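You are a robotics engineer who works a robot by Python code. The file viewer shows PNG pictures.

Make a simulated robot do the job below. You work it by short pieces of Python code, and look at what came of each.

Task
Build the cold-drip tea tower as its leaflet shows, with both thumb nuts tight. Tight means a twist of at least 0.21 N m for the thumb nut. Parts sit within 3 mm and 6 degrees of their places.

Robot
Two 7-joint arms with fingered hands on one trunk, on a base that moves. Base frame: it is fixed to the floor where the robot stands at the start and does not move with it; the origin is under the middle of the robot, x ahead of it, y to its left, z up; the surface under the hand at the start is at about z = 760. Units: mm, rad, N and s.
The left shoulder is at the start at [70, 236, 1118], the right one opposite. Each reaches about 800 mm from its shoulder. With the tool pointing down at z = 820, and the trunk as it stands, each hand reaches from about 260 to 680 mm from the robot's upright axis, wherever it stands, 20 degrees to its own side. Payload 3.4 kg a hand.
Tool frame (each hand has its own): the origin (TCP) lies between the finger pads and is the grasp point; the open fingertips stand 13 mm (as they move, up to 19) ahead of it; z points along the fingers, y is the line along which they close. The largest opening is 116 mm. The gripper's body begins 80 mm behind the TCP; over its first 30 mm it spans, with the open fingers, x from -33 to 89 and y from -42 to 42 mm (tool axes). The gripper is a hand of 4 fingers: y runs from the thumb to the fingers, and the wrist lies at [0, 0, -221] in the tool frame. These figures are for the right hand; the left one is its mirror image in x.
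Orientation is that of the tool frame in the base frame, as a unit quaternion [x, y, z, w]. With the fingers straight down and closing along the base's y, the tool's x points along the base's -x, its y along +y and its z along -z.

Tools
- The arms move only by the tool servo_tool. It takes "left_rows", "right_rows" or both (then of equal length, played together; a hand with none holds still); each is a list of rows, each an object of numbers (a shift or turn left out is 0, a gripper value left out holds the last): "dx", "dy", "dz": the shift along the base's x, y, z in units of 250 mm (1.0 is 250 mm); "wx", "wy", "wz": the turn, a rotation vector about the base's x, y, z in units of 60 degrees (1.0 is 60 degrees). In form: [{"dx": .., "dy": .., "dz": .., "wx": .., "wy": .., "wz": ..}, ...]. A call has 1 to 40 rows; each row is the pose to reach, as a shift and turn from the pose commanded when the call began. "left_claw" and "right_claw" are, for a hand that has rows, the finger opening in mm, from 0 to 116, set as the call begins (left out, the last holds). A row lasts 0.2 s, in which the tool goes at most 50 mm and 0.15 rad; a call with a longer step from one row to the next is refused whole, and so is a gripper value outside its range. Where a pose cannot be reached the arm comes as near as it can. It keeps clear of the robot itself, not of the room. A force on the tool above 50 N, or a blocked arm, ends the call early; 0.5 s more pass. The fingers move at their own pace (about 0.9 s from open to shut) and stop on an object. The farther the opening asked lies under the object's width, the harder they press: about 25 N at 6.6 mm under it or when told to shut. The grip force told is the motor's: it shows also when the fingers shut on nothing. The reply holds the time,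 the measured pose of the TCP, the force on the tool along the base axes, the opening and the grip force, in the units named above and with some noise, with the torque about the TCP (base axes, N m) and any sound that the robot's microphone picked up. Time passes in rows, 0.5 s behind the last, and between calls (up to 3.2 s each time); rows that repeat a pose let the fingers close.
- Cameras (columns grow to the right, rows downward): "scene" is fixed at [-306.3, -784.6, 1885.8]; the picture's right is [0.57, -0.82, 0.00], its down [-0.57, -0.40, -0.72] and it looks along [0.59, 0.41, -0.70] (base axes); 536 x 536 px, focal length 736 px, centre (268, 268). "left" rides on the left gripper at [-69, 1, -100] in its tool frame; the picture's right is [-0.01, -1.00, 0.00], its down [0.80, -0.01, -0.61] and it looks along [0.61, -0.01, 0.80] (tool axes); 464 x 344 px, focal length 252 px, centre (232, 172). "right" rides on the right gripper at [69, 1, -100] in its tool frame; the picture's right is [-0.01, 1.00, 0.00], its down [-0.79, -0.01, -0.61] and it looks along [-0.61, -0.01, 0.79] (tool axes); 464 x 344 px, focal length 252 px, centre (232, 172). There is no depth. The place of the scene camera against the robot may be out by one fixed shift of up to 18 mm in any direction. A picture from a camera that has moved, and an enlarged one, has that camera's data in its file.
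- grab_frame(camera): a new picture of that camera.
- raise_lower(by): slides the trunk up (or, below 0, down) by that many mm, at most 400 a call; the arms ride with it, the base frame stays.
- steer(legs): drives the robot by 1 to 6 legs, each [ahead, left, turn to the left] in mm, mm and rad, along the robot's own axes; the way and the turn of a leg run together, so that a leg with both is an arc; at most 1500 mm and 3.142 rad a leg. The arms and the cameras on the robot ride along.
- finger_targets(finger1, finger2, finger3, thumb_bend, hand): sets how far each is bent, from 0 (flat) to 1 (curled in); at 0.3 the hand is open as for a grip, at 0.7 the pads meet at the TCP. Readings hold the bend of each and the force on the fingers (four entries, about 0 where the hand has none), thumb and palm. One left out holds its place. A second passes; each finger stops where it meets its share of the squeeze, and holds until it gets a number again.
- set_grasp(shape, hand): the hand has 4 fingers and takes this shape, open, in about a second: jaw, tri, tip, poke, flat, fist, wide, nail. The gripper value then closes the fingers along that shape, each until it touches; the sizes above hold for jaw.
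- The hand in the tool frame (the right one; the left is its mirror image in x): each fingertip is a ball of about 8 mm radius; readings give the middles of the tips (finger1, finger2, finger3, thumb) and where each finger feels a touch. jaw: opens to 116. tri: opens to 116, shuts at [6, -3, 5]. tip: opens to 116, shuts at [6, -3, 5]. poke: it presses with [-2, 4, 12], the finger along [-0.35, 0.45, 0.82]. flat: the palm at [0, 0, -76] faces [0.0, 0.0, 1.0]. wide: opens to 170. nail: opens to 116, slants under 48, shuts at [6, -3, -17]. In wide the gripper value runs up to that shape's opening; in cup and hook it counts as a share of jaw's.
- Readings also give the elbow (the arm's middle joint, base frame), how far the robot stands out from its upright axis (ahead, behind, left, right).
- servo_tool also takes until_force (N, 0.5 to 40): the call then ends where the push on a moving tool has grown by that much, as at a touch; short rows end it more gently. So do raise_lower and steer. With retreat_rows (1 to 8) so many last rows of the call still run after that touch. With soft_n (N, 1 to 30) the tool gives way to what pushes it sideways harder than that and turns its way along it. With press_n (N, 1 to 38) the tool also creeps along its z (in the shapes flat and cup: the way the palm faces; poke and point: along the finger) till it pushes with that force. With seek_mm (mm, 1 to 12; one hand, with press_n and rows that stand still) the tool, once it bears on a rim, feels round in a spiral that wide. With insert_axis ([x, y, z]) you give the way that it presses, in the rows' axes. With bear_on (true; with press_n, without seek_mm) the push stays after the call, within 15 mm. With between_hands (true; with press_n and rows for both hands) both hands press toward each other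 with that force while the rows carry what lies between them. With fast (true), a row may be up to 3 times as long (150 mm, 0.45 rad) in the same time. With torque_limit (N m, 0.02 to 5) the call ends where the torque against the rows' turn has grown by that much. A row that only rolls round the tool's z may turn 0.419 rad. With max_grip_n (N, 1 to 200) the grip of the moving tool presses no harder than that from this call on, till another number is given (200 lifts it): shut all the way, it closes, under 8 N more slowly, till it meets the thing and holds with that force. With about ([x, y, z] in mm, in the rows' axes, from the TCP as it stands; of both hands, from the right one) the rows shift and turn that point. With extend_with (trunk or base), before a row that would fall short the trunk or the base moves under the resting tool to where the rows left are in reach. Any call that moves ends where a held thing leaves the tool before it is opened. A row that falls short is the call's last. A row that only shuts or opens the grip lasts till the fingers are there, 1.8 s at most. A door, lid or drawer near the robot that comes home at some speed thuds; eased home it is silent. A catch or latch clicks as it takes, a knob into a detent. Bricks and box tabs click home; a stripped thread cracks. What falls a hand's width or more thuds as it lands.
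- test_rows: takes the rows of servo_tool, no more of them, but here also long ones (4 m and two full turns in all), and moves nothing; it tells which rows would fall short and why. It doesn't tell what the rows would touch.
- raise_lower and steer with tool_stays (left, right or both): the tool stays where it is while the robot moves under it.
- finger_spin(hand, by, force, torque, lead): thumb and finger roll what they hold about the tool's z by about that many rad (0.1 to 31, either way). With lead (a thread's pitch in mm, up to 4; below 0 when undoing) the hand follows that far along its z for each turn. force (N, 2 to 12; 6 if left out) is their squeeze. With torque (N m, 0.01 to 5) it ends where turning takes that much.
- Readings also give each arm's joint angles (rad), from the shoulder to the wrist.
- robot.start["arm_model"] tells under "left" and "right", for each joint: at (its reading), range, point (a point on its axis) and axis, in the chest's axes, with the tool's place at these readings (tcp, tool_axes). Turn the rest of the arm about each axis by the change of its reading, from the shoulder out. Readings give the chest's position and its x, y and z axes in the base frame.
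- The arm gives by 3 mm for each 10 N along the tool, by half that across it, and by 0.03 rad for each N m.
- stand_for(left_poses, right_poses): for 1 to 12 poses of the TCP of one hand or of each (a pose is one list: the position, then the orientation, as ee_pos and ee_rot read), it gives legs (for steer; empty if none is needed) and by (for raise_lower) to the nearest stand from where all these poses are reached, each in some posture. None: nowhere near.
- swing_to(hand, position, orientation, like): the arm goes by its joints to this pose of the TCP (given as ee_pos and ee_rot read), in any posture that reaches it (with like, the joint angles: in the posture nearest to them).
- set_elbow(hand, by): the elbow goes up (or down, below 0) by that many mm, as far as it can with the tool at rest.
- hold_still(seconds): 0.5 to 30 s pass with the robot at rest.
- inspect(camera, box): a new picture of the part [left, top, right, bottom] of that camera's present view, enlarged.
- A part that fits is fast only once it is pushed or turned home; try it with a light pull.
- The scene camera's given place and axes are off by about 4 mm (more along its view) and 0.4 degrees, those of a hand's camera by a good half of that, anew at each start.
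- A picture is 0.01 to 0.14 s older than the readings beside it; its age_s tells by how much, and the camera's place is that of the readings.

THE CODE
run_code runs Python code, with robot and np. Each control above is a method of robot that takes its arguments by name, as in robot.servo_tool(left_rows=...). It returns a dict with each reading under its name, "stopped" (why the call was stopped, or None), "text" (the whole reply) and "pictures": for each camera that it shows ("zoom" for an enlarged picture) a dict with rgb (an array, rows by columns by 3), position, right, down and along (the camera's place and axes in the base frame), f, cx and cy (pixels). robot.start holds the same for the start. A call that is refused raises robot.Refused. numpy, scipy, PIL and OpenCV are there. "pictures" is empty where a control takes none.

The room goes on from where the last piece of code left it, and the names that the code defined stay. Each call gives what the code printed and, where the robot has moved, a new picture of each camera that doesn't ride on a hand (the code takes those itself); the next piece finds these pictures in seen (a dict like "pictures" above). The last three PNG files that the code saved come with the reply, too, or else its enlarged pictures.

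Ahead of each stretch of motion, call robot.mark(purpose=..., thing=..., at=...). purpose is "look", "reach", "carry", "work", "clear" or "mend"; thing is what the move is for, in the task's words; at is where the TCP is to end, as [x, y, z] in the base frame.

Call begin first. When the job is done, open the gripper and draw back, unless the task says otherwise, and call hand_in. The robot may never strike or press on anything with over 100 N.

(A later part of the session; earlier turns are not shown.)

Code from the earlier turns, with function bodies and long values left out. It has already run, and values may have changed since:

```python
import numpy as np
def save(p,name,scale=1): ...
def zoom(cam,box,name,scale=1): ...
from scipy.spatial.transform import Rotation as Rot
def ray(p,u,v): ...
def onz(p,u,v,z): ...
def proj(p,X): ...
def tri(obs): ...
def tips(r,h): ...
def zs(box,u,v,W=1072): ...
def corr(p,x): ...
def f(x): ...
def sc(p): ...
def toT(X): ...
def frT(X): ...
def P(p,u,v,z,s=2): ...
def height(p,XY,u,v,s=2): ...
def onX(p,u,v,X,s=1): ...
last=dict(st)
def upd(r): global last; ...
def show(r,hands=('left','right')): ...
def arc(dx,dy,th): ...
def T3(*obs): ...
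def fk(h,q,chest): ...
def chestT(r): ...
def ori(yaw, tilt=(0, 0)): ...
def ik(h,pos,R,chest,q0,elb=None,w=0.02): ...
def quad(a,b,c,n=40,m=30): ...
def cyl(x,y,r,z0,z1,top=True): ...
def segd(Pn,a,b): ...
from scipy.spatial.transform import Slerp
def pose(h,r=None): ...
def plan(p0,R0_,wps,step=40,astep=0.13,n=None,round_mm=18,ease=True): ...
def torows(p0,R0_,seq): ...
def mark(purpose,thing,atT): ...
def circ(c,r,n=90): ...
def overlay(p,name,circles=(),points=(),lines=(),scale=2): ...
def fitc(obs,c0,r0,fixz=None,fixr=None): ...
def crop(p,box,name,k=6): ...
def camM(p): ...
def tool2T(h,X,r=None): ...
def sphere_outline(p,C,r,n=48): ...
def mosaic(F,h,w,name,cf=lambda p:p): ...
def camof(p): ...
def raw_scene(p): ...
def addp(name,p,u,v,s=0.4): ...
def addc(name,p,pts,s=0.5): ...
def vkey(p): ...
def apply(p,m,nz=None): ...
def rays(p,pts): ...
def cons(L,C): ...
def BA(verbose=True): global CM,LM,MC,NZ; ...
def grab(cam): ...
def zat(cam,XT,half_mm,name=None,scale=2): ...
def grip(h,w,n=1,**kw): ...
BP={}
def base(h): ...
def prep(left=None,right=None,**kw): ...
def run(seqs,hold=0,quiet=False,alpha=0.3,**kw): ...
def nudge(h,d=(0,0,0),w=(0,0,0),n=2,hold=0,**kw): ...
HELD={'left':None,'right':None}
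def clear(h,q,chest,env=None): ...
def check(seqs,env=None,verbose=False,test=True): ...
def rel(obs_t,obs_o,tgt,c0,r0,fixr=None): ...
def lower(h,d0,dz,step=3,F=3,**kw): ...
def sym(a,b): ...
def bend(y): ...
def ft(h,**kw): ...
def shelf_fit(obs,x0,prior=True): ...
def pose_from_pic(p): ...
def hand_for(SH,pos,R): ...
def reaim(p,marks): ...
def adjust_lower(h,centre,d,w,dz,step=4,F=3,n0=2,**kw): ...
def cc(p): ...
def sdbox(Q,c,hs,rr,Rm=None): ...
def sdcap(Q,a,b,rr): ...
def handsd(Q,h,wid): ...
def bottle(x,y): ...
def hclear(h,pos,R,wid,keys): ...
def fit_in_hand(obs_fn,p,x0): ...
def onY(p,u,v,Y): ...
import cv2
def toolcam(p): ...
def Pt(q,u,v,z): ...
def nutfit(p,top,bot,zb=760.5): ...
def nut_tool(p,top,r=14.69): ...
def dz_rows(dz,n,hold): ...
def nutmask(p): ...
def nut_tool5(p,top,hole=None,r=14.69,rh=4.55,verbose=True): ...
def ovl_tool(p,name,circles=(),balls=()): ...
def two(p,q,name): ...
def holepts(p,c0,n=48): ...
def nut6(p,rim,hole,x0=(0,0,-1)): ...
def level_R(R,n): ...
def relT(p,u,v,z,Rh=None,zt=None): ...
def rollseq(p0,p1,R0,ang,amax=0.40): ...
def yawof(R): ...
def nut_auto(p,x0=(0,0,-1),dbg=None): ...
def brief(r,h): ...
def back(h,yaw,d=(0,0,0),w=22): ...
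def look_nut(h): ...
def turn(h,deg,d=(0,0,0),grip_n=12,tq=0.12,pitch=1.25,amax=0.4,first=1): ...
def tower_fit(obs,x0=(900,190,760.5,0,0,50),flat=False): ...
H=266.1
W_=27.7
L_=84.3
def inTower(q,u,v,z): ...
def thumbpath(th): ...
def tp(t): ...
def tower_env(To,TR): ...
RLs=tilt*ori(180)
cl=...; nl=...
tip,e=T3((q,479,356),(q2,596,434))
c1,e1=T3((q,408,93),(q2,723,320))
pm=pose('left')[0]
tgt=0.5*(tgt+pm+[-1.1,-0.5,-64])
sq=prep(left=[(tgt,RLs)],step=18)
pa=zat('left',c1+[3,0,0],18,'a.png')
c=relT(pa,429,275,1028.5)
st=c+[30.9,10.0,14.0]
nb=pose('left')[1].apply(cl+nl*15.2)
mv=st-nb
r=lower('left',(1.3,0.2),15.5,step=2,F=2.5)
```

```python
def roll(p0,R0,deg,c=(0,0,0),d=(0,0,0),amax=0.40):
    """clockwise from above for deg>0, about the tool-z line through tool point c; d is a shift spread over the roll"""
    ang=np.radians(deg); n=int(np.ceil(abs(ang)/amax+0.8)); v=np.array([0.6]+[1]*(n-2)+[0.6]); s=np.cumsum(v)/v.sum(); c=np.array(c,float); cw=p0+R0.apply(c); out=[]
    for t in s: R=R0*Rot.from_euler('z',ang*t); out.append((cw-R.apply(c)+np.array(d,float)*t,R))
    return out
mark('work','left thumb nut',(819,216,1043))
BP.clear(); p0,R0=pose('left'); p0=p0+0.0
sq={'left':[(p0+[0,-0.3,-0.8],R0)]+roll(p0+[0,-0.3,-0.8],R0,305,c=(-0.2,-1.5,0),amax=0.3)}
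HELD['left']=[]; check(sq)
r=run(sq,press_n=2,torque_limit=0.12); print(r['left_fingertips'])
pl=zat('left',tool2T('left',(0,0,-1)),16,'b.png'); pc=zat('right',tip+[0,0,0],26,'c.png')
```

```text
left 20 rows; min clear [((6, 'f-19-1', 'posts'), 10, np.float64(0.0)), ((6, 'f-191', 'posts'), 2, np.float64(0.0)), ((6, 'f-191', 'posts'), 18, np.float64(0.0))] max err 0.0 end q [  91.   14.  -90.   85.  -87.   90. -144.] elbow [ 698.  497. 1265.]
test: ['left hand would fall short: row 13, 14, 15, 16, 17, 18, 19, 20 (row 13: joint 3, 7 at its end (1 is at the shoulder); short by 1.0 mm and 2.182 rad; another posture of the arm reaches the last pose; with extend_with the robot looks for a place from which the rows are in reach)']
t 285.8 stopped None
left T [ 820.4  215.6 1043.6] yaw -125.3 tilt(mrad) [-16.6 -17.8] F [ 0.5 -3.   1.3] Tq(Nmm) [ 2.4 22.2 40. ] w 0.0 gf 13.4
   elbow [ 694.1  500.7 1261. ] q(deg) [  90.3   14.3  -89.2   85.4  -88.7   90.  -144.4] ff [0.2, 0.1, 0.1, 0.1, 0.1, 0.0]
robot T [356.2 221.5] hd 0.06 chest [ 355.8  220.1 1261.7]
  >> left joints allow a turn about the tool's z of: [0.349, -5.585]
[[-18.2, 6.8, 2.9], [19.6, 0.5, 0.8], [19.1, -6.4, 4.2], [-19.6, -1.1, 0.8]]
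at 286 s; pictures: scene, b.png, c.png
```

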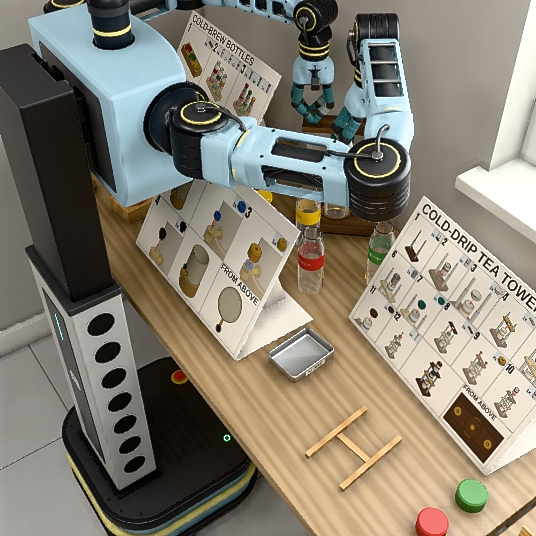

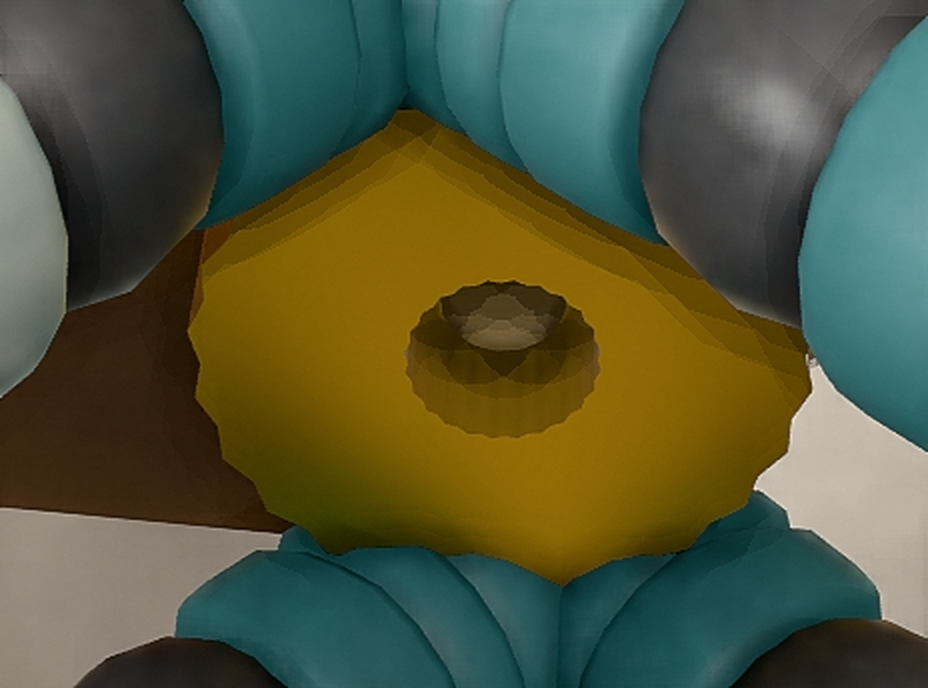

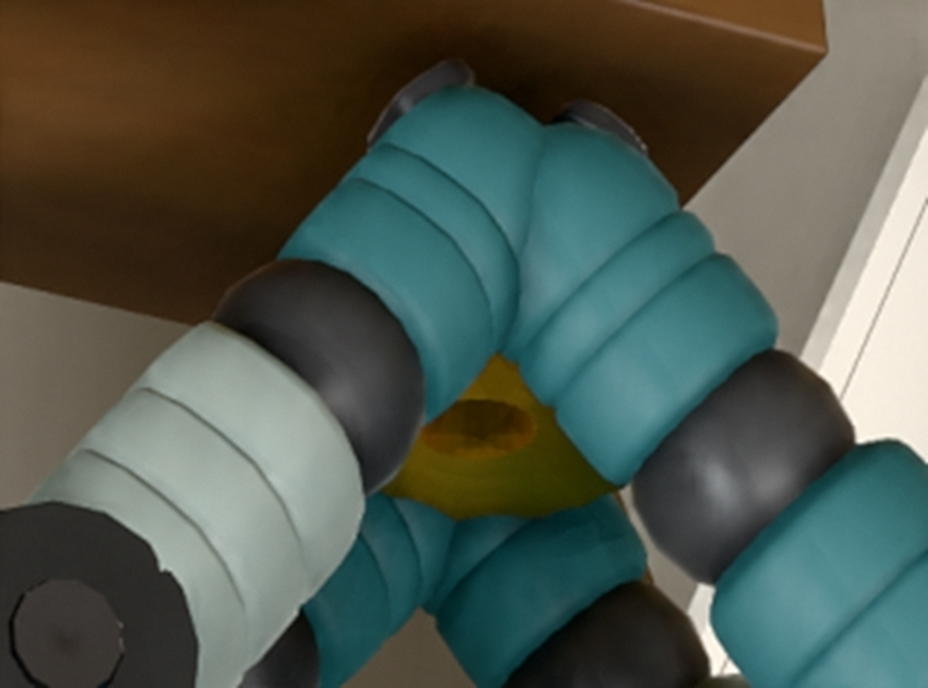

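```python
def torows(p0,R0_,seq):
    rows=[]; prev=np.zeros(3)
    for p,R in seq:
        v=(R*R0_.inv()).as_rotvec(); a=np.linalg.norm(v)
        if a>1e-6:
            alt=v*(1-2*np.pi/a)
            if np.linalg.norm(alt-prev)<np.linalg.norm(v-prev): v=alt
        prev=v; d=frT(p-p0)/250; w=frT(v)/np.radians(60)
        rows.append(dict(dx=float(d[0]),dy=float(d[1]),dz=float(d[2]),wx=float(w[0]),wy=float(w[1]),wz=float(w[2])))
    return rows
def inreach(sq):
    t=robot.test_rows(**{h+'_rows':torows(*base(h),s) for h,s in sq.items()})['text']; ok='every row is in reach' in t
    if not ok: print(t)
    return ok
cl,nl=nut6(pl,[(188,332),(194,397),(222,461),(268,515),(202,263),(812,391),(788,455),(744,511)],[],(-0.1,-1.7,-1.7))
BP.clear(); p0,R0=pose('left'); cw=p0+R0.apply(cl); print(cw)
d=cw+[0,0,-0.3]-p0; print(d)
sq={'left':[(p0,R0)]+roll(p0,R0,-305,d=d)}
if inreach(sq):
    r=run(sq,left_claw=24,alpha=0); print(r['left_fingertips'])
    pl,x=look_nut('left'); save(pl,'b.png',2); pc=zat('right',tip+[0,0,0],26,'c.png')
```

```text
left top [-0.19, -1.09, -2.26] axis deg [1.7, -0.2] phase 6.0 rh 4.41 rms 0.6 px
[ 819.4  216.1 1045.9]
[-1.   0.5  2. ]
t 290.3 stopped None
left T [ 819.5  217.6 1045. ] yaw 179.9 tilt(mrad) [-19.5 -15.7] F [-0.3  0.1 -0.3] Tq(Nmm) [-10.5  28.1 -30. ] w 24.0 gf 0.1
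   elbow [ 693.3  498.2 1276.1] q(deg) [ 92.9  14.4 -92.3  85.6 -85.9  88.  160.8] ff [0.1, 0.0, 0.0, 0.0, 0.0, 0.0]
robot T [356.2 221.5] hd 0.06 chest [ 356.3  221.5 1261.6]
  >> left joints allow a turn about the tool's z of: [5.76, -0.175]
[[-18.8, 19.3, 5.6], [19.3, 20.2, 5.4], [19.4, -20.9, 4.3], [-18.2, -20.1, 5.2]]
  nut in tool [-0.6  1.3 -2.3] fit 0.35 rel [-0.5 -1.3  2.4] top [ 819.   216.3 1047.4]
at 290 s; pictures: scene, b.png, c.png
```

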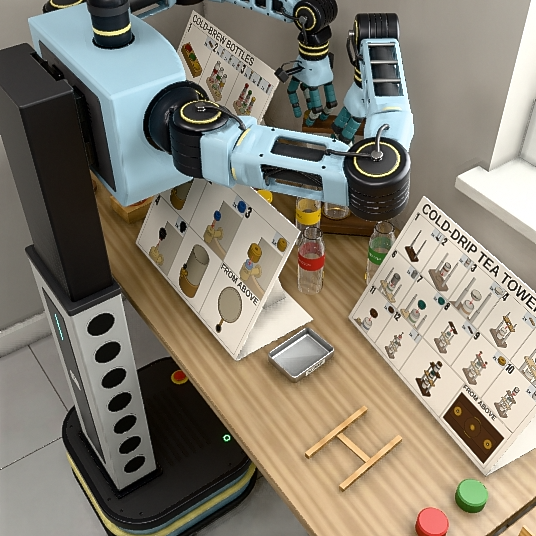

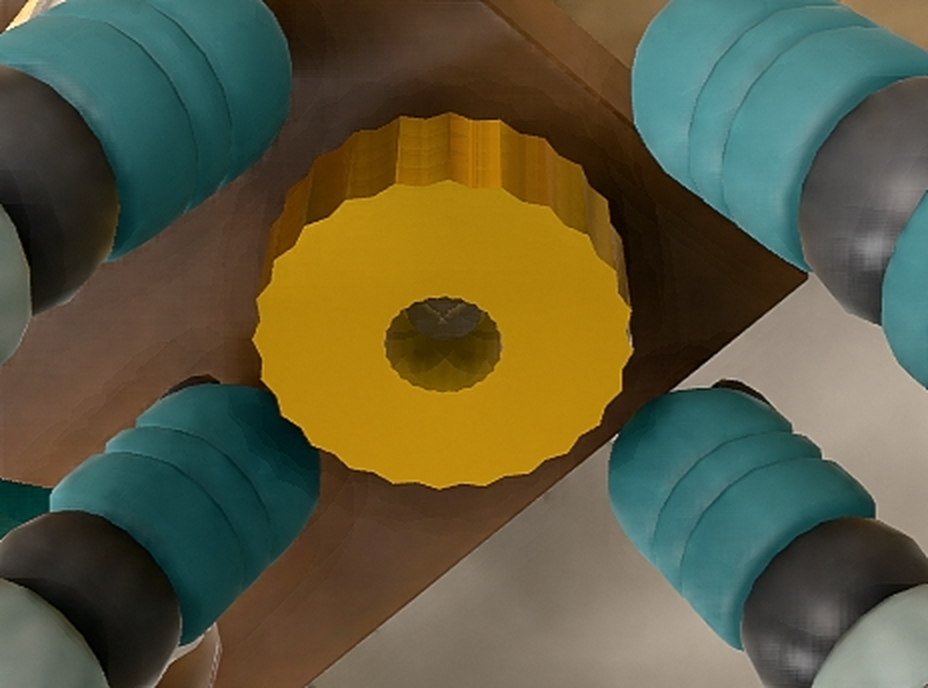

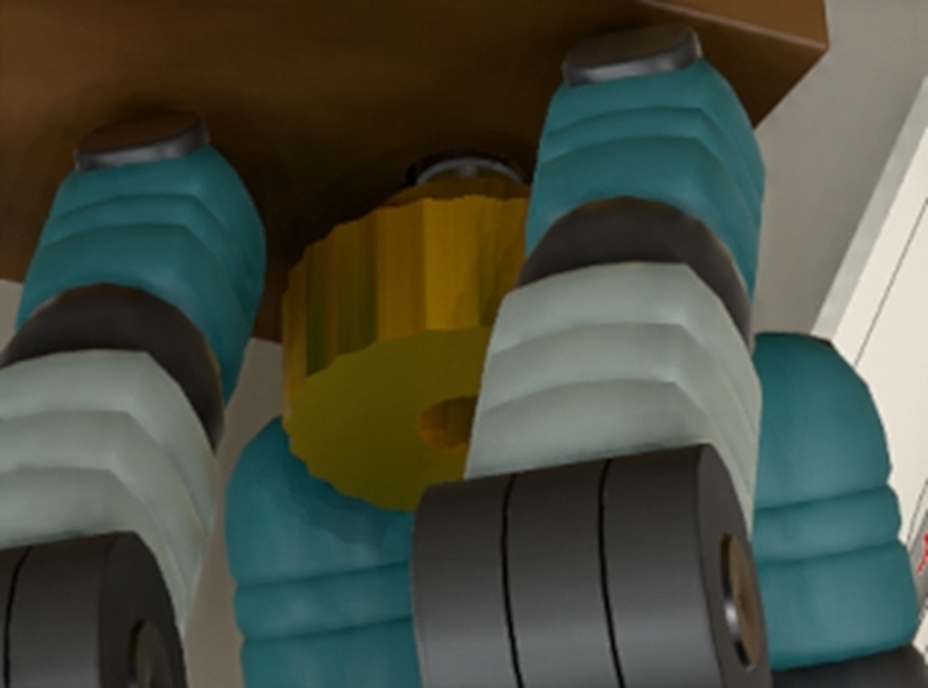

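```python
def cage_ok(h,name=None):
    p=zat(h,tool2T(h,(0,0,-1)),22,name); a=p['rgb'].astype(float); m=((a[...,2]<0.25*a[...,0])&(a[...,0]>45)&(a[...,0]>=a[...,1])&(a[...,1]>0.62*a[...,0])).astype(np.uint8)
    m=cv2.morphologyEx(m,cv2.MORPH_OPEN,np.ones((3,3),np.uint8)); n,lab,st,ce=cv2.connectedComponentsWithStats(m); k=1+np.argmax(st[1:,4]); v,u=np.nonzero(lab==k)
    q=toolcam(p); Y=np.array([onz(q,uu+.5,vv+.5,-1)[1] for uu,vv in zip(u[::7],v[::7])]); yc=(Y.max()+Y.min())/2; w=Y.max()-Y.min()
    F=np.hypot(*toT(last[h+'_wrist_force'])[:2]); ok=abs(yc)<3 and w>26 and F<5
    print('  cage y %.1f width %.1f F %.1f'%(yc,w,F),last[h+'_fingertips'],'OK' if ok else 'NOT OK'); return ok
def turn2(h,deg,d=(0,0,0),dz=0,grip_n=9,tq=0.10,amax=0.4):
    p,R=base(h); p1=p+np.array(d,float); sq={h:[(p1,R)]+roll(p1,R,deg,d=(0,0,-dz),amax=amax)}
    assert inreach(sq); r=run(sq,quiet=True,alpha=0,**{h+'_claw':0},max_grip_n=grip_n,torque_limit=tq); brief(r,h); return r
def back2(h,deg,d=(0,0,0),w=24):
    p,R=base(h); sq={h:[(p,R)]+roll(p,R,-deg,d=d)}
    assert inreach(sq); r=run(sq,quiet=True,alpha=0,**{h+'_claw':w}); brief(r,h); return r
for i in range(2):
    r=turn2('left',305,d=(-0.3,-0.9,0) if i==0 else (0,0,0),dz=0)
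    if not cage_ok('left','a.png') or r['stopped']: break
    back2('left',305); pl,x=look_nut('left'); save(pl,'b.png',2)
pc=zat('right',tip+[0,0,0],26,'c.png')
```

```text
t 294.8 T [ 819.3  214.2 1045.2] yaw -126 F [-0.3 -3.3 -0.8] Tz 0.05 w 0.0 J7 -144 ff [9.0, 11.2, 10.4, 0.0, 6.5]  []
  cage y -0.6 width 28.1 F 3.3 [[-18.8, 3.2, 2.7], [19.1, 5.7, 4.2], [18.8, -6.2, 4.7], [-19.6, -3.1, 1.0]] OK
  t 299.3 T [ 818.9  216.7 1045.7] yaw 180 F [-1.9  0.3  0.5] Tz -0.01 w 23.6 J7 161 ff [1.6, 0.0, 0.0, 0.0, 0.0]  []
  nut in tool [-5.1  5.6  1. ] fit 0.39 rel [-5.1 -5.6 -0.8] top [ 813.8  211.1 1044.9]
  t 303.8 T [ 819.6  220.6 1047.3] yaw -125 F [-3.   9.1  2.2] Tz 0.01 w 0.1 J7 -144 ff [0.1, 0.1, 0.1, 0.1, 0.0]  []
  cage y 1.4 width 27.4 F 9.6 [[-18.3, 9.3, 1.6], [19.5, 3.5, 3.3], [19.2, -6.7, 3.8], [-18.8, 0.2, 3.1]] NOT OK
at 304 s; pictures: scene, b.png, a.png, c.png
```

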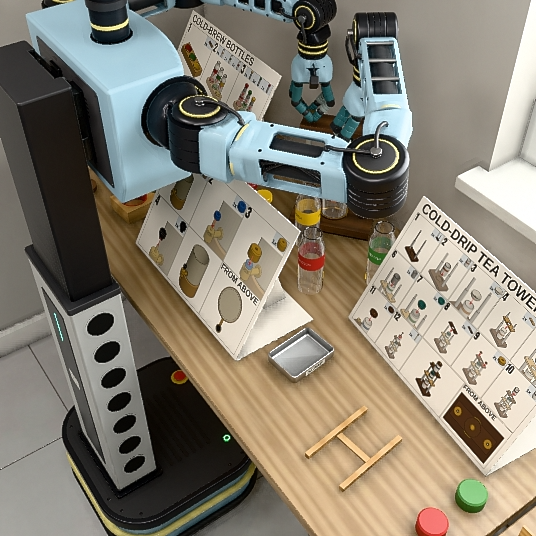

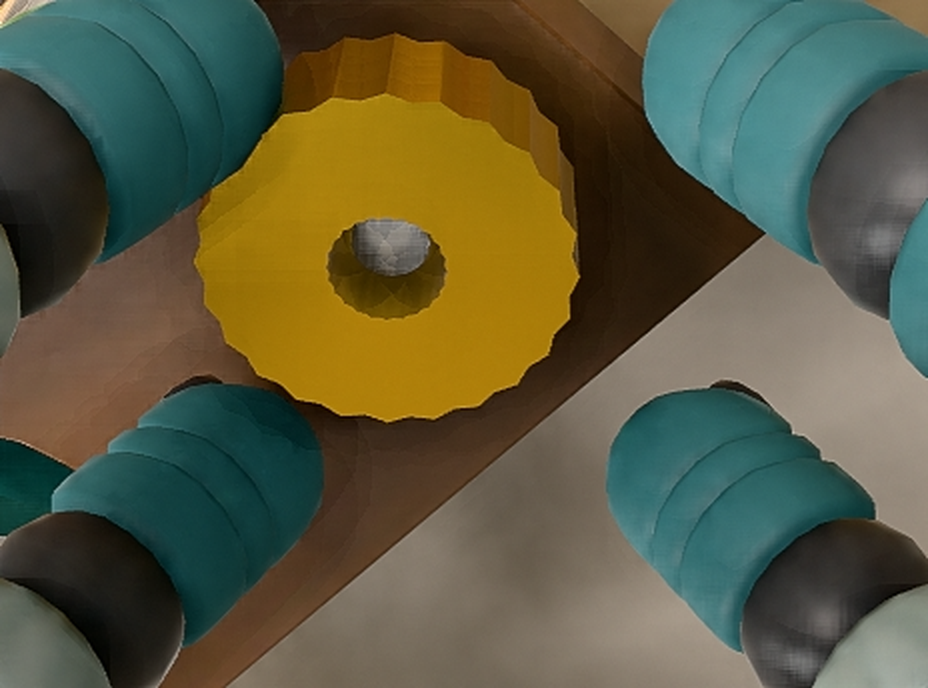

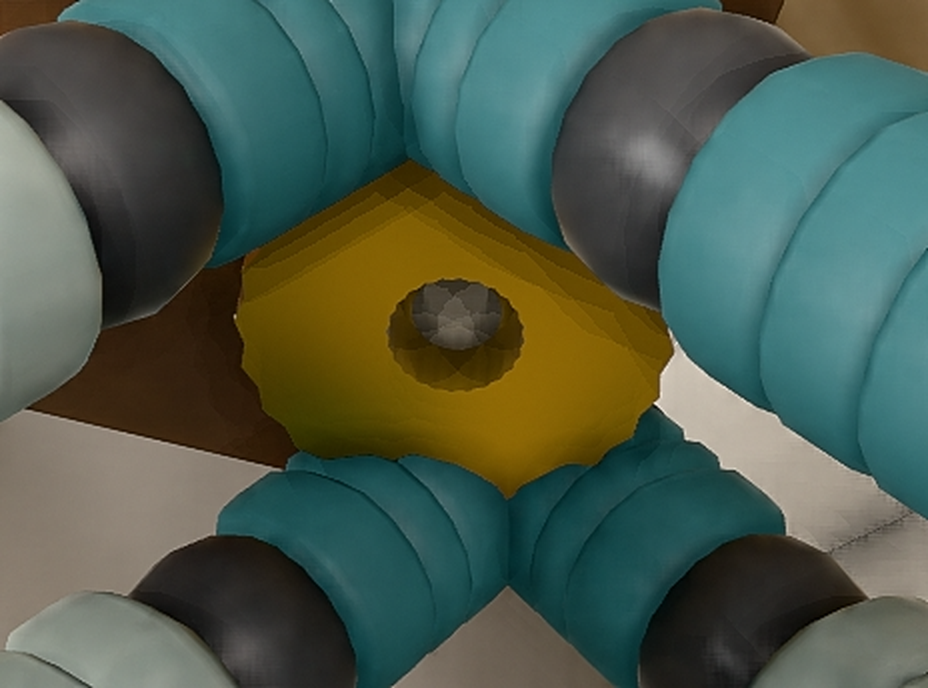

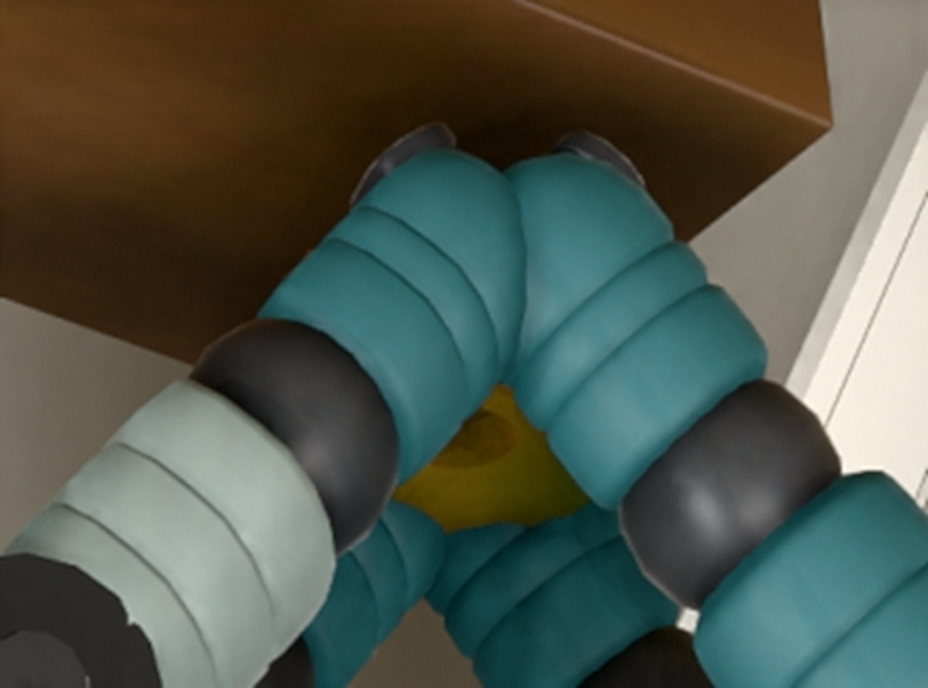

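```python
pS=zat('scene',(850,150,830),140,'a.png'); pA=zat('right',(860,170,1010),105,'b.png'); pB=zat('left',(850,190,950),150,'c.png')
```

```text
at 304 s; pictures: a.png, b.png, c.png
```

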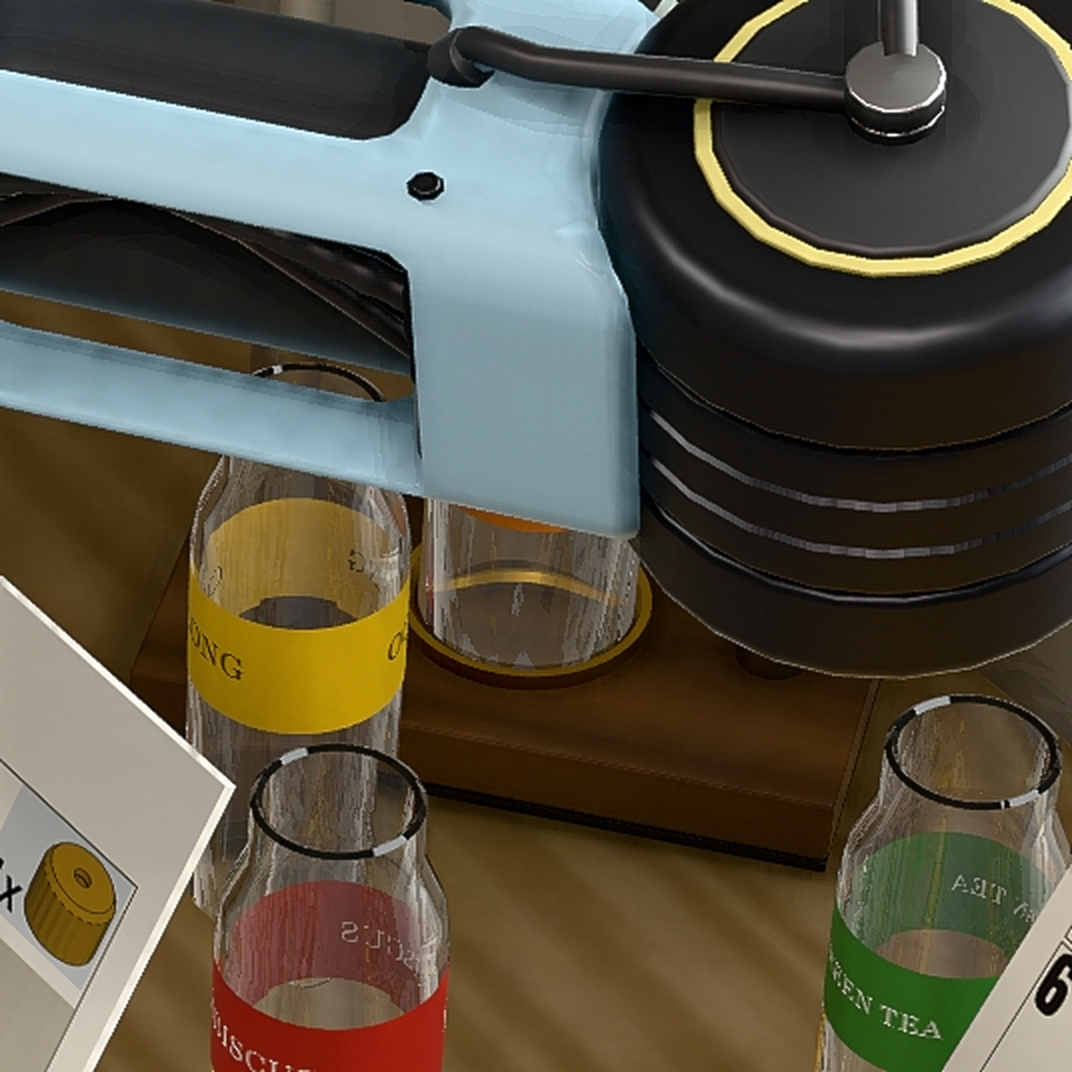

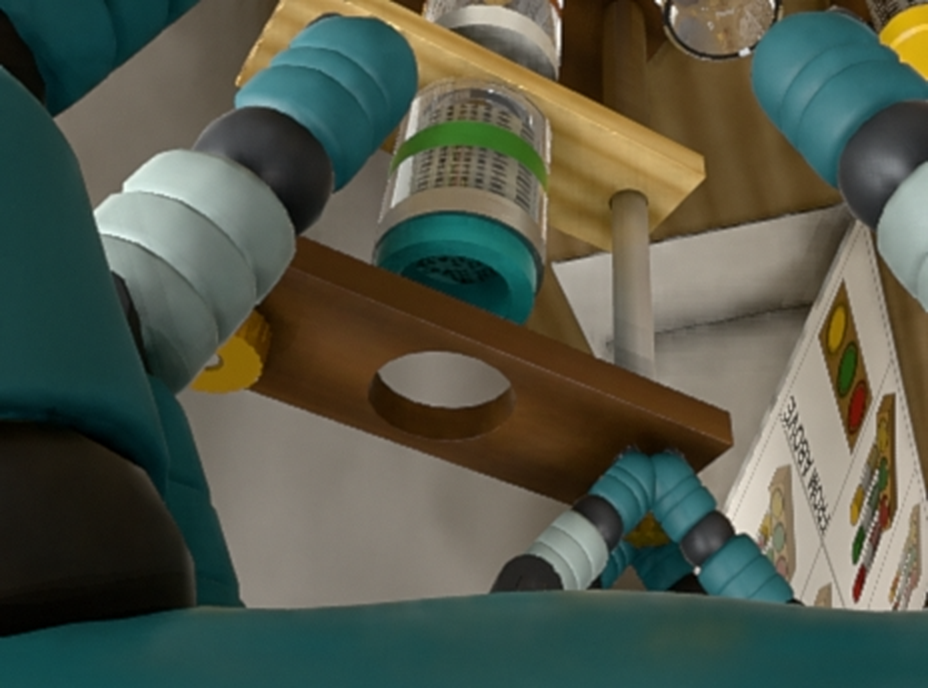

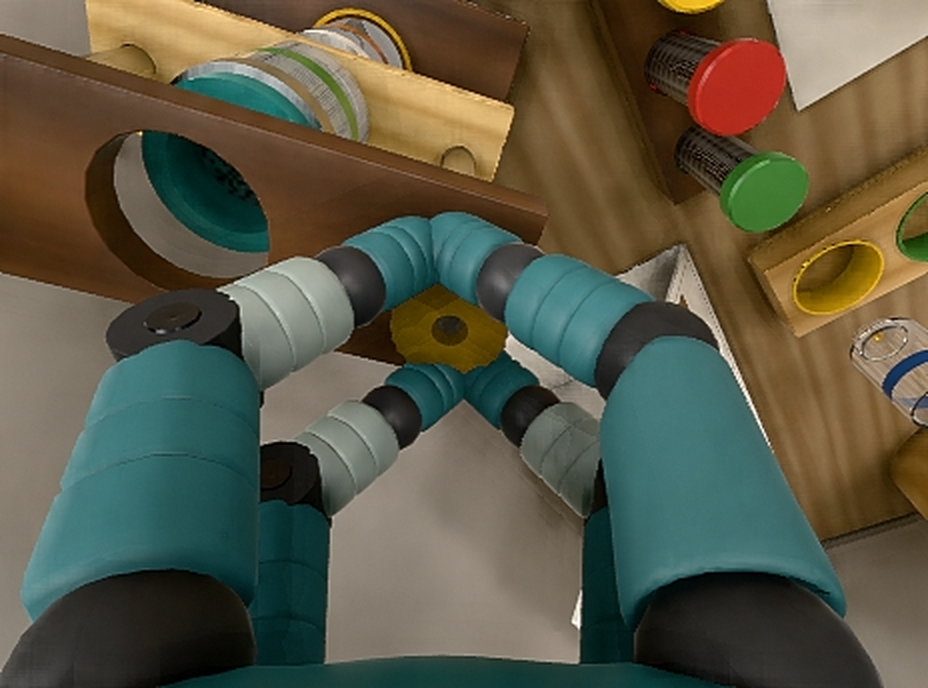

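```python
qa,qb,qs=cc(pA),cc(pB),cc(pS)
obs=[(qa,(-W_,L_,H),733,445),(qa,(-W_,L_,H-12),731,412),(qa,(-W_,L_,151),705,178),(qa,(0,-67.8,281.9),207,362),
     (qb,(-W_,L_,H),548,216),(qb,(-W_,L_,151),514,109),(qb,(-55,95,24),530,24),
     (qs,(-55,-95,24),832,808),(qs,(-55,-95,0),826,871),(qs,(-55,95,24),131,675)]
To,TR=tower_fit(obs)
print('left nut',To+TR.apply([0,67.8,284]),'flat would be',[*To[:2],760.5])
for a in (-53,53):
    for b in (-93,93): print(a,b,To+TR.apply([a,b,0]))
print(BP,pose('left')[0])
```

```text
tower origin [861.5 169.9 763.1] yaw 39.3 tilt 0.81 deg toward az -45 res [0.7 0.5 1.  0.6 0.7 1.2 0.2 0.9 1.  1.4]
left nut [ 821.3  219.5 1048.1] flat would be [np.float64(861.4514329654274), np.float64(169.87567725375123), 760.5]
-53 -93 [879.4  64.4 761.9]
-53 93 [761.5 208.2 764.5]
53 -93 [961.4 131.5 761.8]
53 93 [843.5 275.4 764.4]
{'left': (array([ 819.1,  215.2, 1045.6]), Rotation.from_matrix(array([[ 0.6,  0.8, -0. ],
                            [ 0.8, -0.6, -0. ],
                            [-0. , -0. , -1. ]])))} [ 819.6  220.6 1047.3]
at 304 s; pictures: none, as the robot has not moved
```

```python
mark('mend','tea tower',(818.3,222.3,1044.5))
p0,R0=base('left'); R1=ori(yawof(R0)); p1=np.array([818.3,222.0,1044.6]); sl=Slerp([0,1],Rot.concatenate([R0,R1]))
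sq={'left':[(p0+(p1-p0)*t,sl(t)) for t in (0.15,0.33,0.5,0.65,0.8,0.92,1,1,1)]}
r=run(sq,alpha=0); print(toT(r['left_mean force'])); cage_ok('left','a.png')
pS=zat('scene',(850,150,830),140,'b.png'); pA=zat('right',(860,170,1010),105,'c.png')
```

```text
t 305.7 stopped None
left T [ 817.7  223.2 1044.3] yaw -125.4 tilt(mrad) [-0.4 -2.8] F [-3.1  0.8  0. ] Tq(Nmm) [28.1 10.5 10. ] w 0.1 gf 8.6
   elbow [ 693.5  502.7 1267. ] q(deg) [  89.3   15.4  -89.4   87.4  -90.6   90.3 -143.5] ff [0.0, 0.0, 0.0, 0.1, 0.0, 0.1]
robot T [356.3 221.4] hd -0.05 chest [ 355.7  221.  1268.2]
  >> left joints allow a turn about the tool's z of: [0.349, -5.411]
[-3.3  1.   0.1]
  cage y 1.6 width 27.4 F 3.2 [[-18.3, 9.3, 1.6], [19.5, 3.5, 3.3], [19.2, -6.7, 3.8], [-19.8, 0.6, 3.9]] OK
at 306 s; pictures: scene, a.png, b.png, c.png
```

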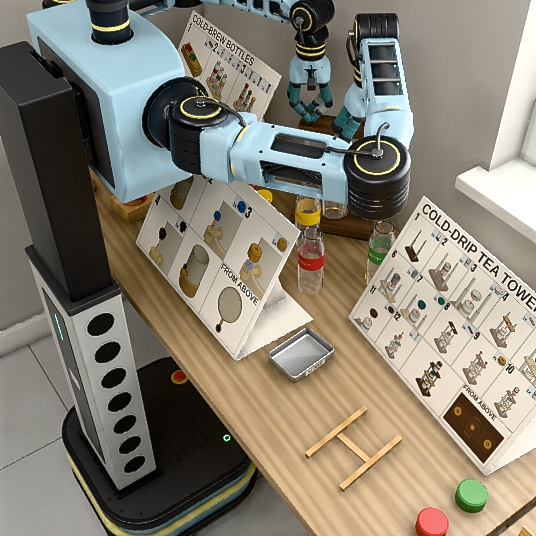

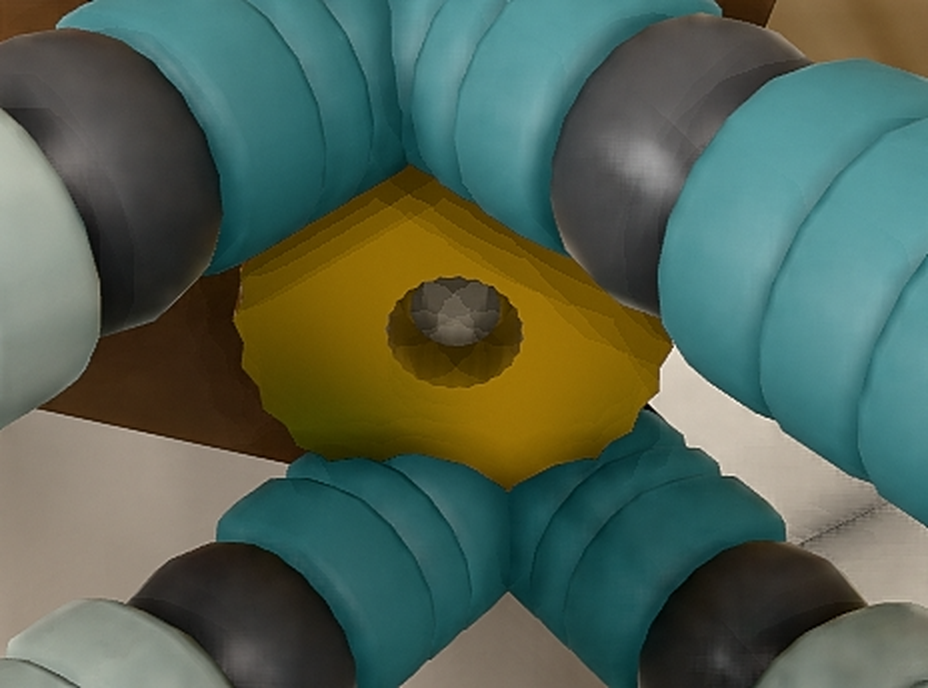

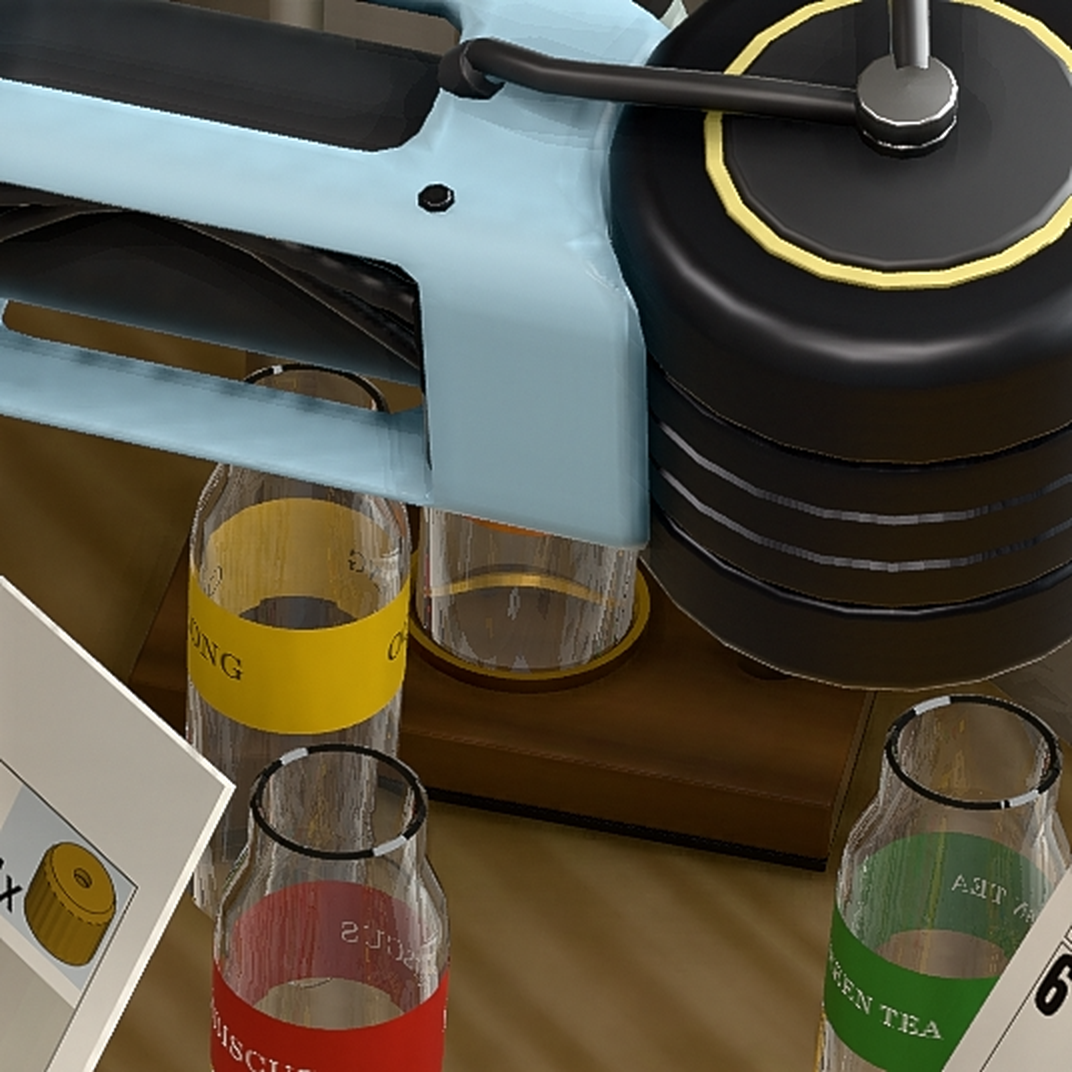

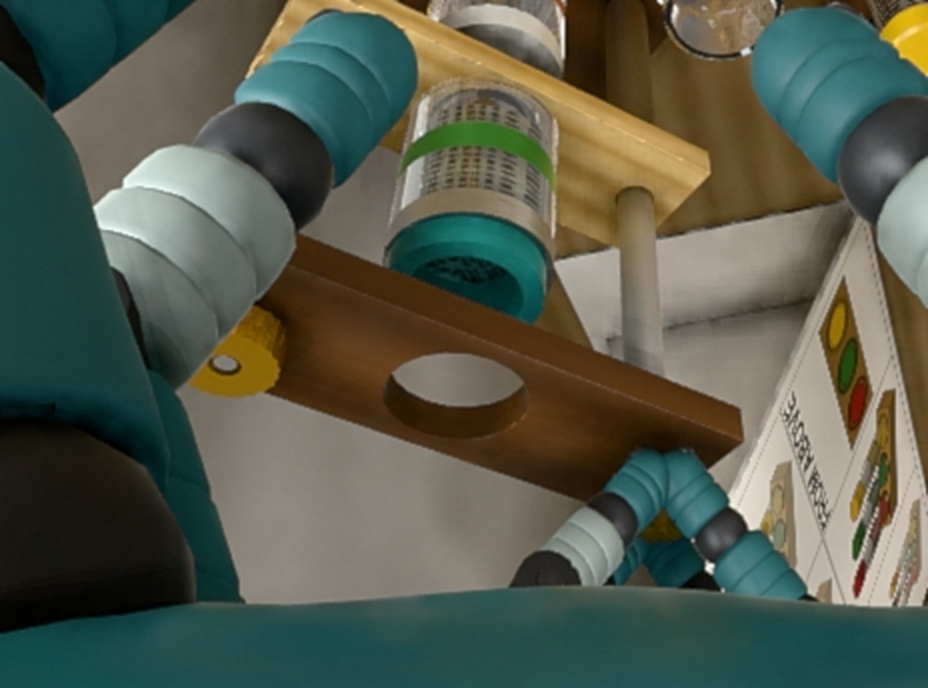

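```python
mark('work','left thumb nut',(817,223,1043))
p0,R0=base('left'); p1=p0+[-1.2,0.4,0]
sq={'left':[(p1,R0),(p1,R0)]+roll(p1,R0,-305,d=(0.6,-0.6,0.3))}
assert inreach(sq); r=run(sq,left_claw=24,alpha=0)
pl,x=look_nut('left'); save(pl,'b.png',2)
```

```text
t 309.9 stopped None
left T [ 817.1  223.1 1045.2] yaw 179.9 tilt(mrad) [-4.3  1.3] F [ 1.5 -0.1  0.1] Tq(Nmm) [-11.8 -25.7 -10. ] w 24.1 gf 0.2
   elbow [ 693.7  501.6 1254.3] q(deg) [ 86.8  14.9 -86.3  87.1 -93.2  92.8 161.7] ff [0.2, 0.1, 0.0, 0.0, 0.1, 0.1]
robot T [356.2 221.5] hd 0.06 chest [ 356.4  221.5 1268.2]
  >> left joints allow a turn about the tool's z of: [5.76, -0.175]
  nut in tool [ 1.2 -0.6  1.5] fit 0.48 rel [ 1.2  0.6 -1.5] top [ 818.3  223.7 1043.7]
at 310 s; pictures: scene, b.png
```

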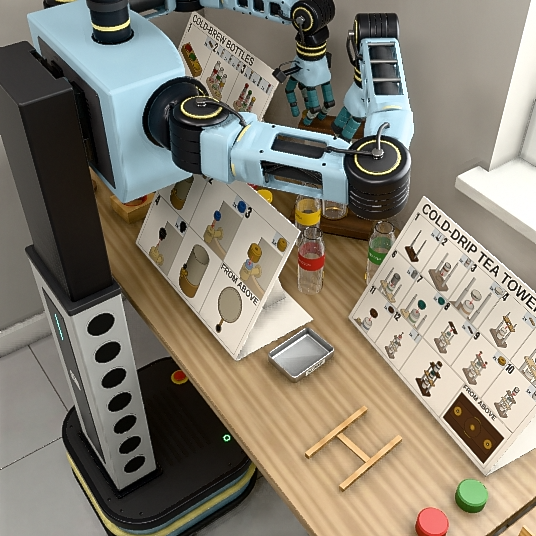

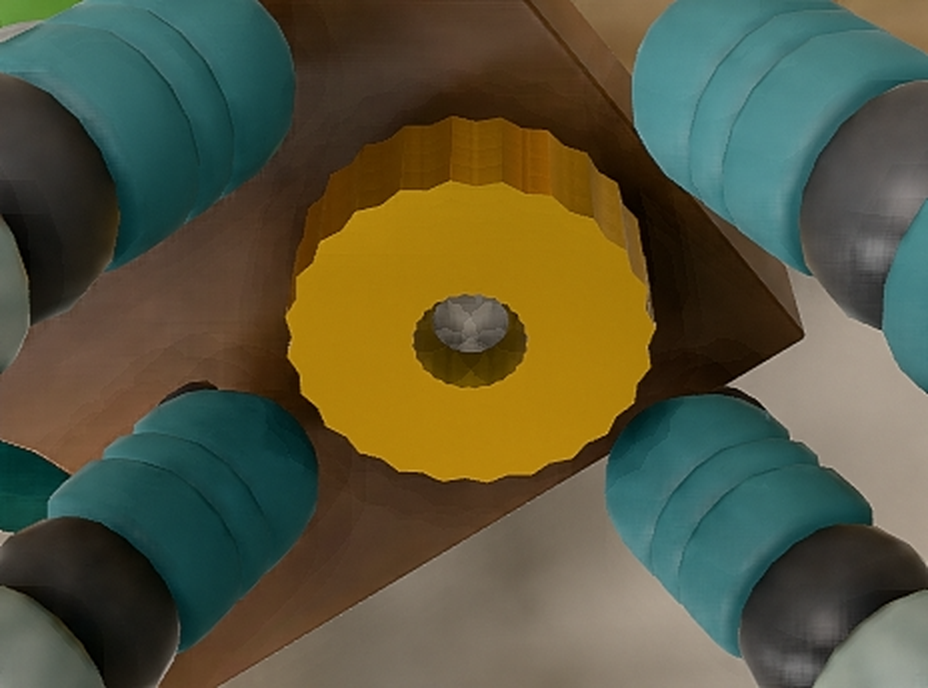

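```python
cl,nl=nut6(pl,[(454,181),(504,183),(552,196),(593,219),(626,251),(648,287),(657,326),(653,365),(637,402),(612,433),(578,458),(538,475),(496,483),(451,480),(408,471),(368,454),(331,428),(305,395),(288,357),(286,317),(296,277),(320,241),(358,210),(404,190)],[],(1,-0.6,1))
d=pose('left')[1].apply(cl-[0,0,0]); print(d)
r=turn2('left',305,d=(d[0]*0.6,d[1]*0.6,d[2]*0.7),dz=1.0)
if cage_ok('left','a.png') and not r['stopped']:
    back2('left',305); pl,x=look_nut('left'); save(pl,'b.png',2)
```

```text
left top [1.64, -0.95, 2.34] axis deg [0.5, -0.9] phase 8.0 rh 4.41 rms 1.7 px
[ 1.6  1.  -2.3]
  t 313.7 T [ 818.8  223.1 1042.2] yaw -125 F [ 1.  -0.3  0.7] Tz 0.03 w 0.0 J7 -143 ff [0.0, 0.0, 8.8, 0.1, 0.0]  []
  cage y 0.1 width 27.8 F 1.0 [[-19.2, 4.3, 3.8], [18.6, 5.8, 4.6], [19.0, -6.4, 4.9], [-18.9, -2.2, 2.6]] OK
  t 318.2 T [ 820.   222.9 1043.5] yaw -180 F [-0.1  0.7 -0.5] Tz -0.01 w 23.8 J7 162 ff [0.1, 0.1, 0.0, 0.0, 0.1]  []
  nut in tool [-0.3  0.1  0.1] fit 0.46 rel [-0.3 -0.1 -0.1] top [ 819.8  222.8 1043.4]
at 318 s; pictures: scene, a.png, b.png
```

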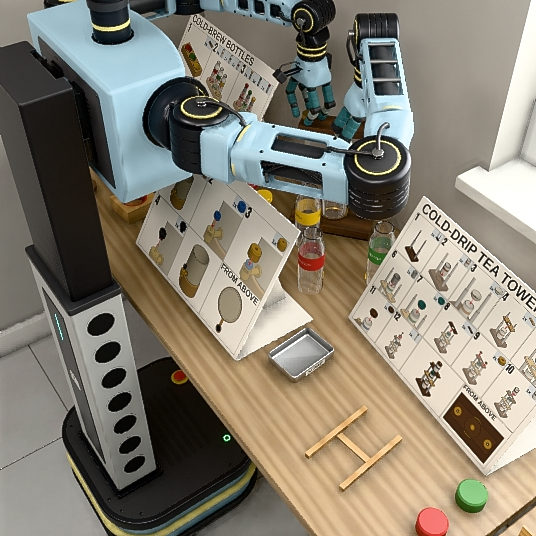

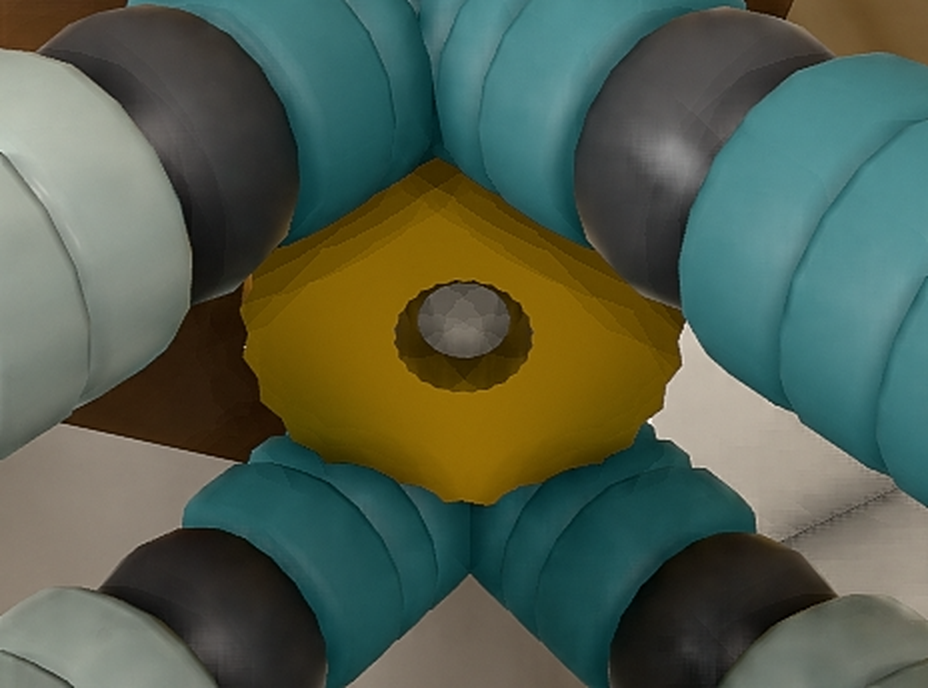

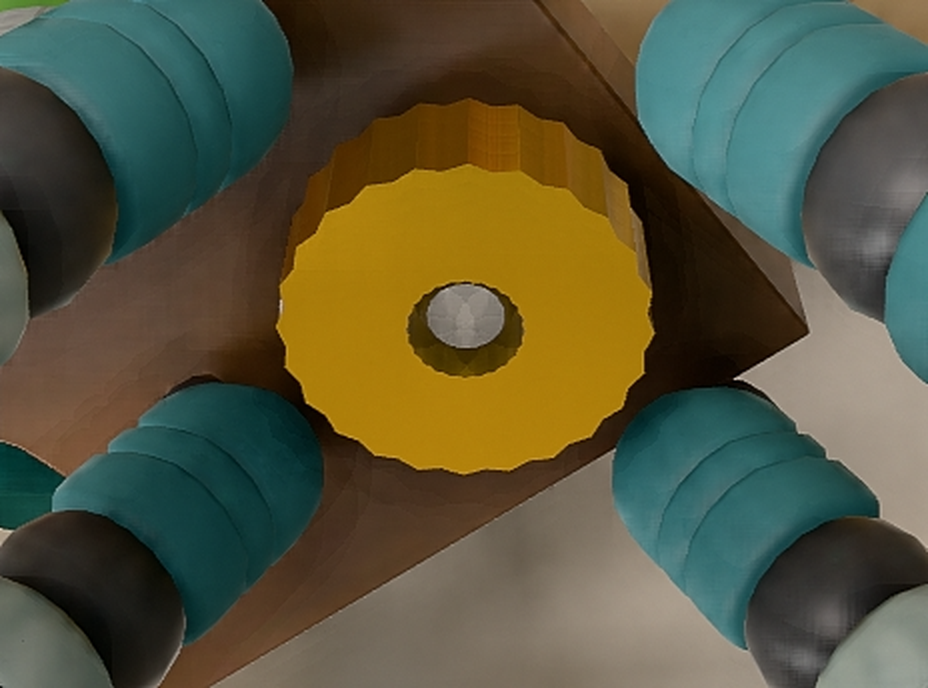

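```python
for i in range(2):
    if np.hypot(*x[:2])>1.8: print('off centre'); break
    r=turn2('left',305,dz=1.0 if x[2]>-0.3 else 0.3,amax=0.35 if i==0 else 0.25)
    if not cage_ok('left','a.png') or r['stopped']: break
    back2('left',305); pl,x=look_nut('left'); save(pl,'b.png',2)
pc=zat('right',(818,223,1040),26,'c.png')
```

```text
t 323.1 T [ 818.9  222.3 1040.4] yaw -125 F [ 1.8 -0.1  0.3] Tz 0.06 w 0.0 J7 -143 ff [0.0, 12.2, 9.1, 0.1, 0.0]  []
  cage y -0.1 width 27.5 F 1.8 [[-19.4, 5.2, 3.7], [18.5, 4.7, 4.0], [18.7, -6.0, 4.5], [-19.1, -1.3, 2.9]] OK
  t 327.6 T [ 818.8  222.7 1041.6] yaw 180 F [0.5 0.5 0.7] Tz 0.04 w 22.9 J7 161 ff [0.0, 0.1, 0.0, 0.0, 0.0]  []
  nut in tool [ 1.  -0.1 -0.1] fit 0.54 rel [1.  0.1 0.1] top [ 819.8  222.7 1041.7]
  t 330.6 T [ 817.   223.2 1041.1] yaw 98 F [-0.7 -0.4 -0.1] Tz -0.03 w 0.0 J7 80 ff [0.0, 0.0, 0.1, 0.0, 0.0] stopped in row 8 (left hand): the torque grew by the amount asked; the commanded pose is now the measured one []
  cage y 5.3 width 15.9 F 0.8 [[-19.1, 7.7, 5.2], [19.5, 1.3, 2.1], [18.9, -5.9, 4.1], [-20.0, 0.0, 1.7]] NOT OK
at 331 s; pictures: scene, b.png, a.png, c.png
```

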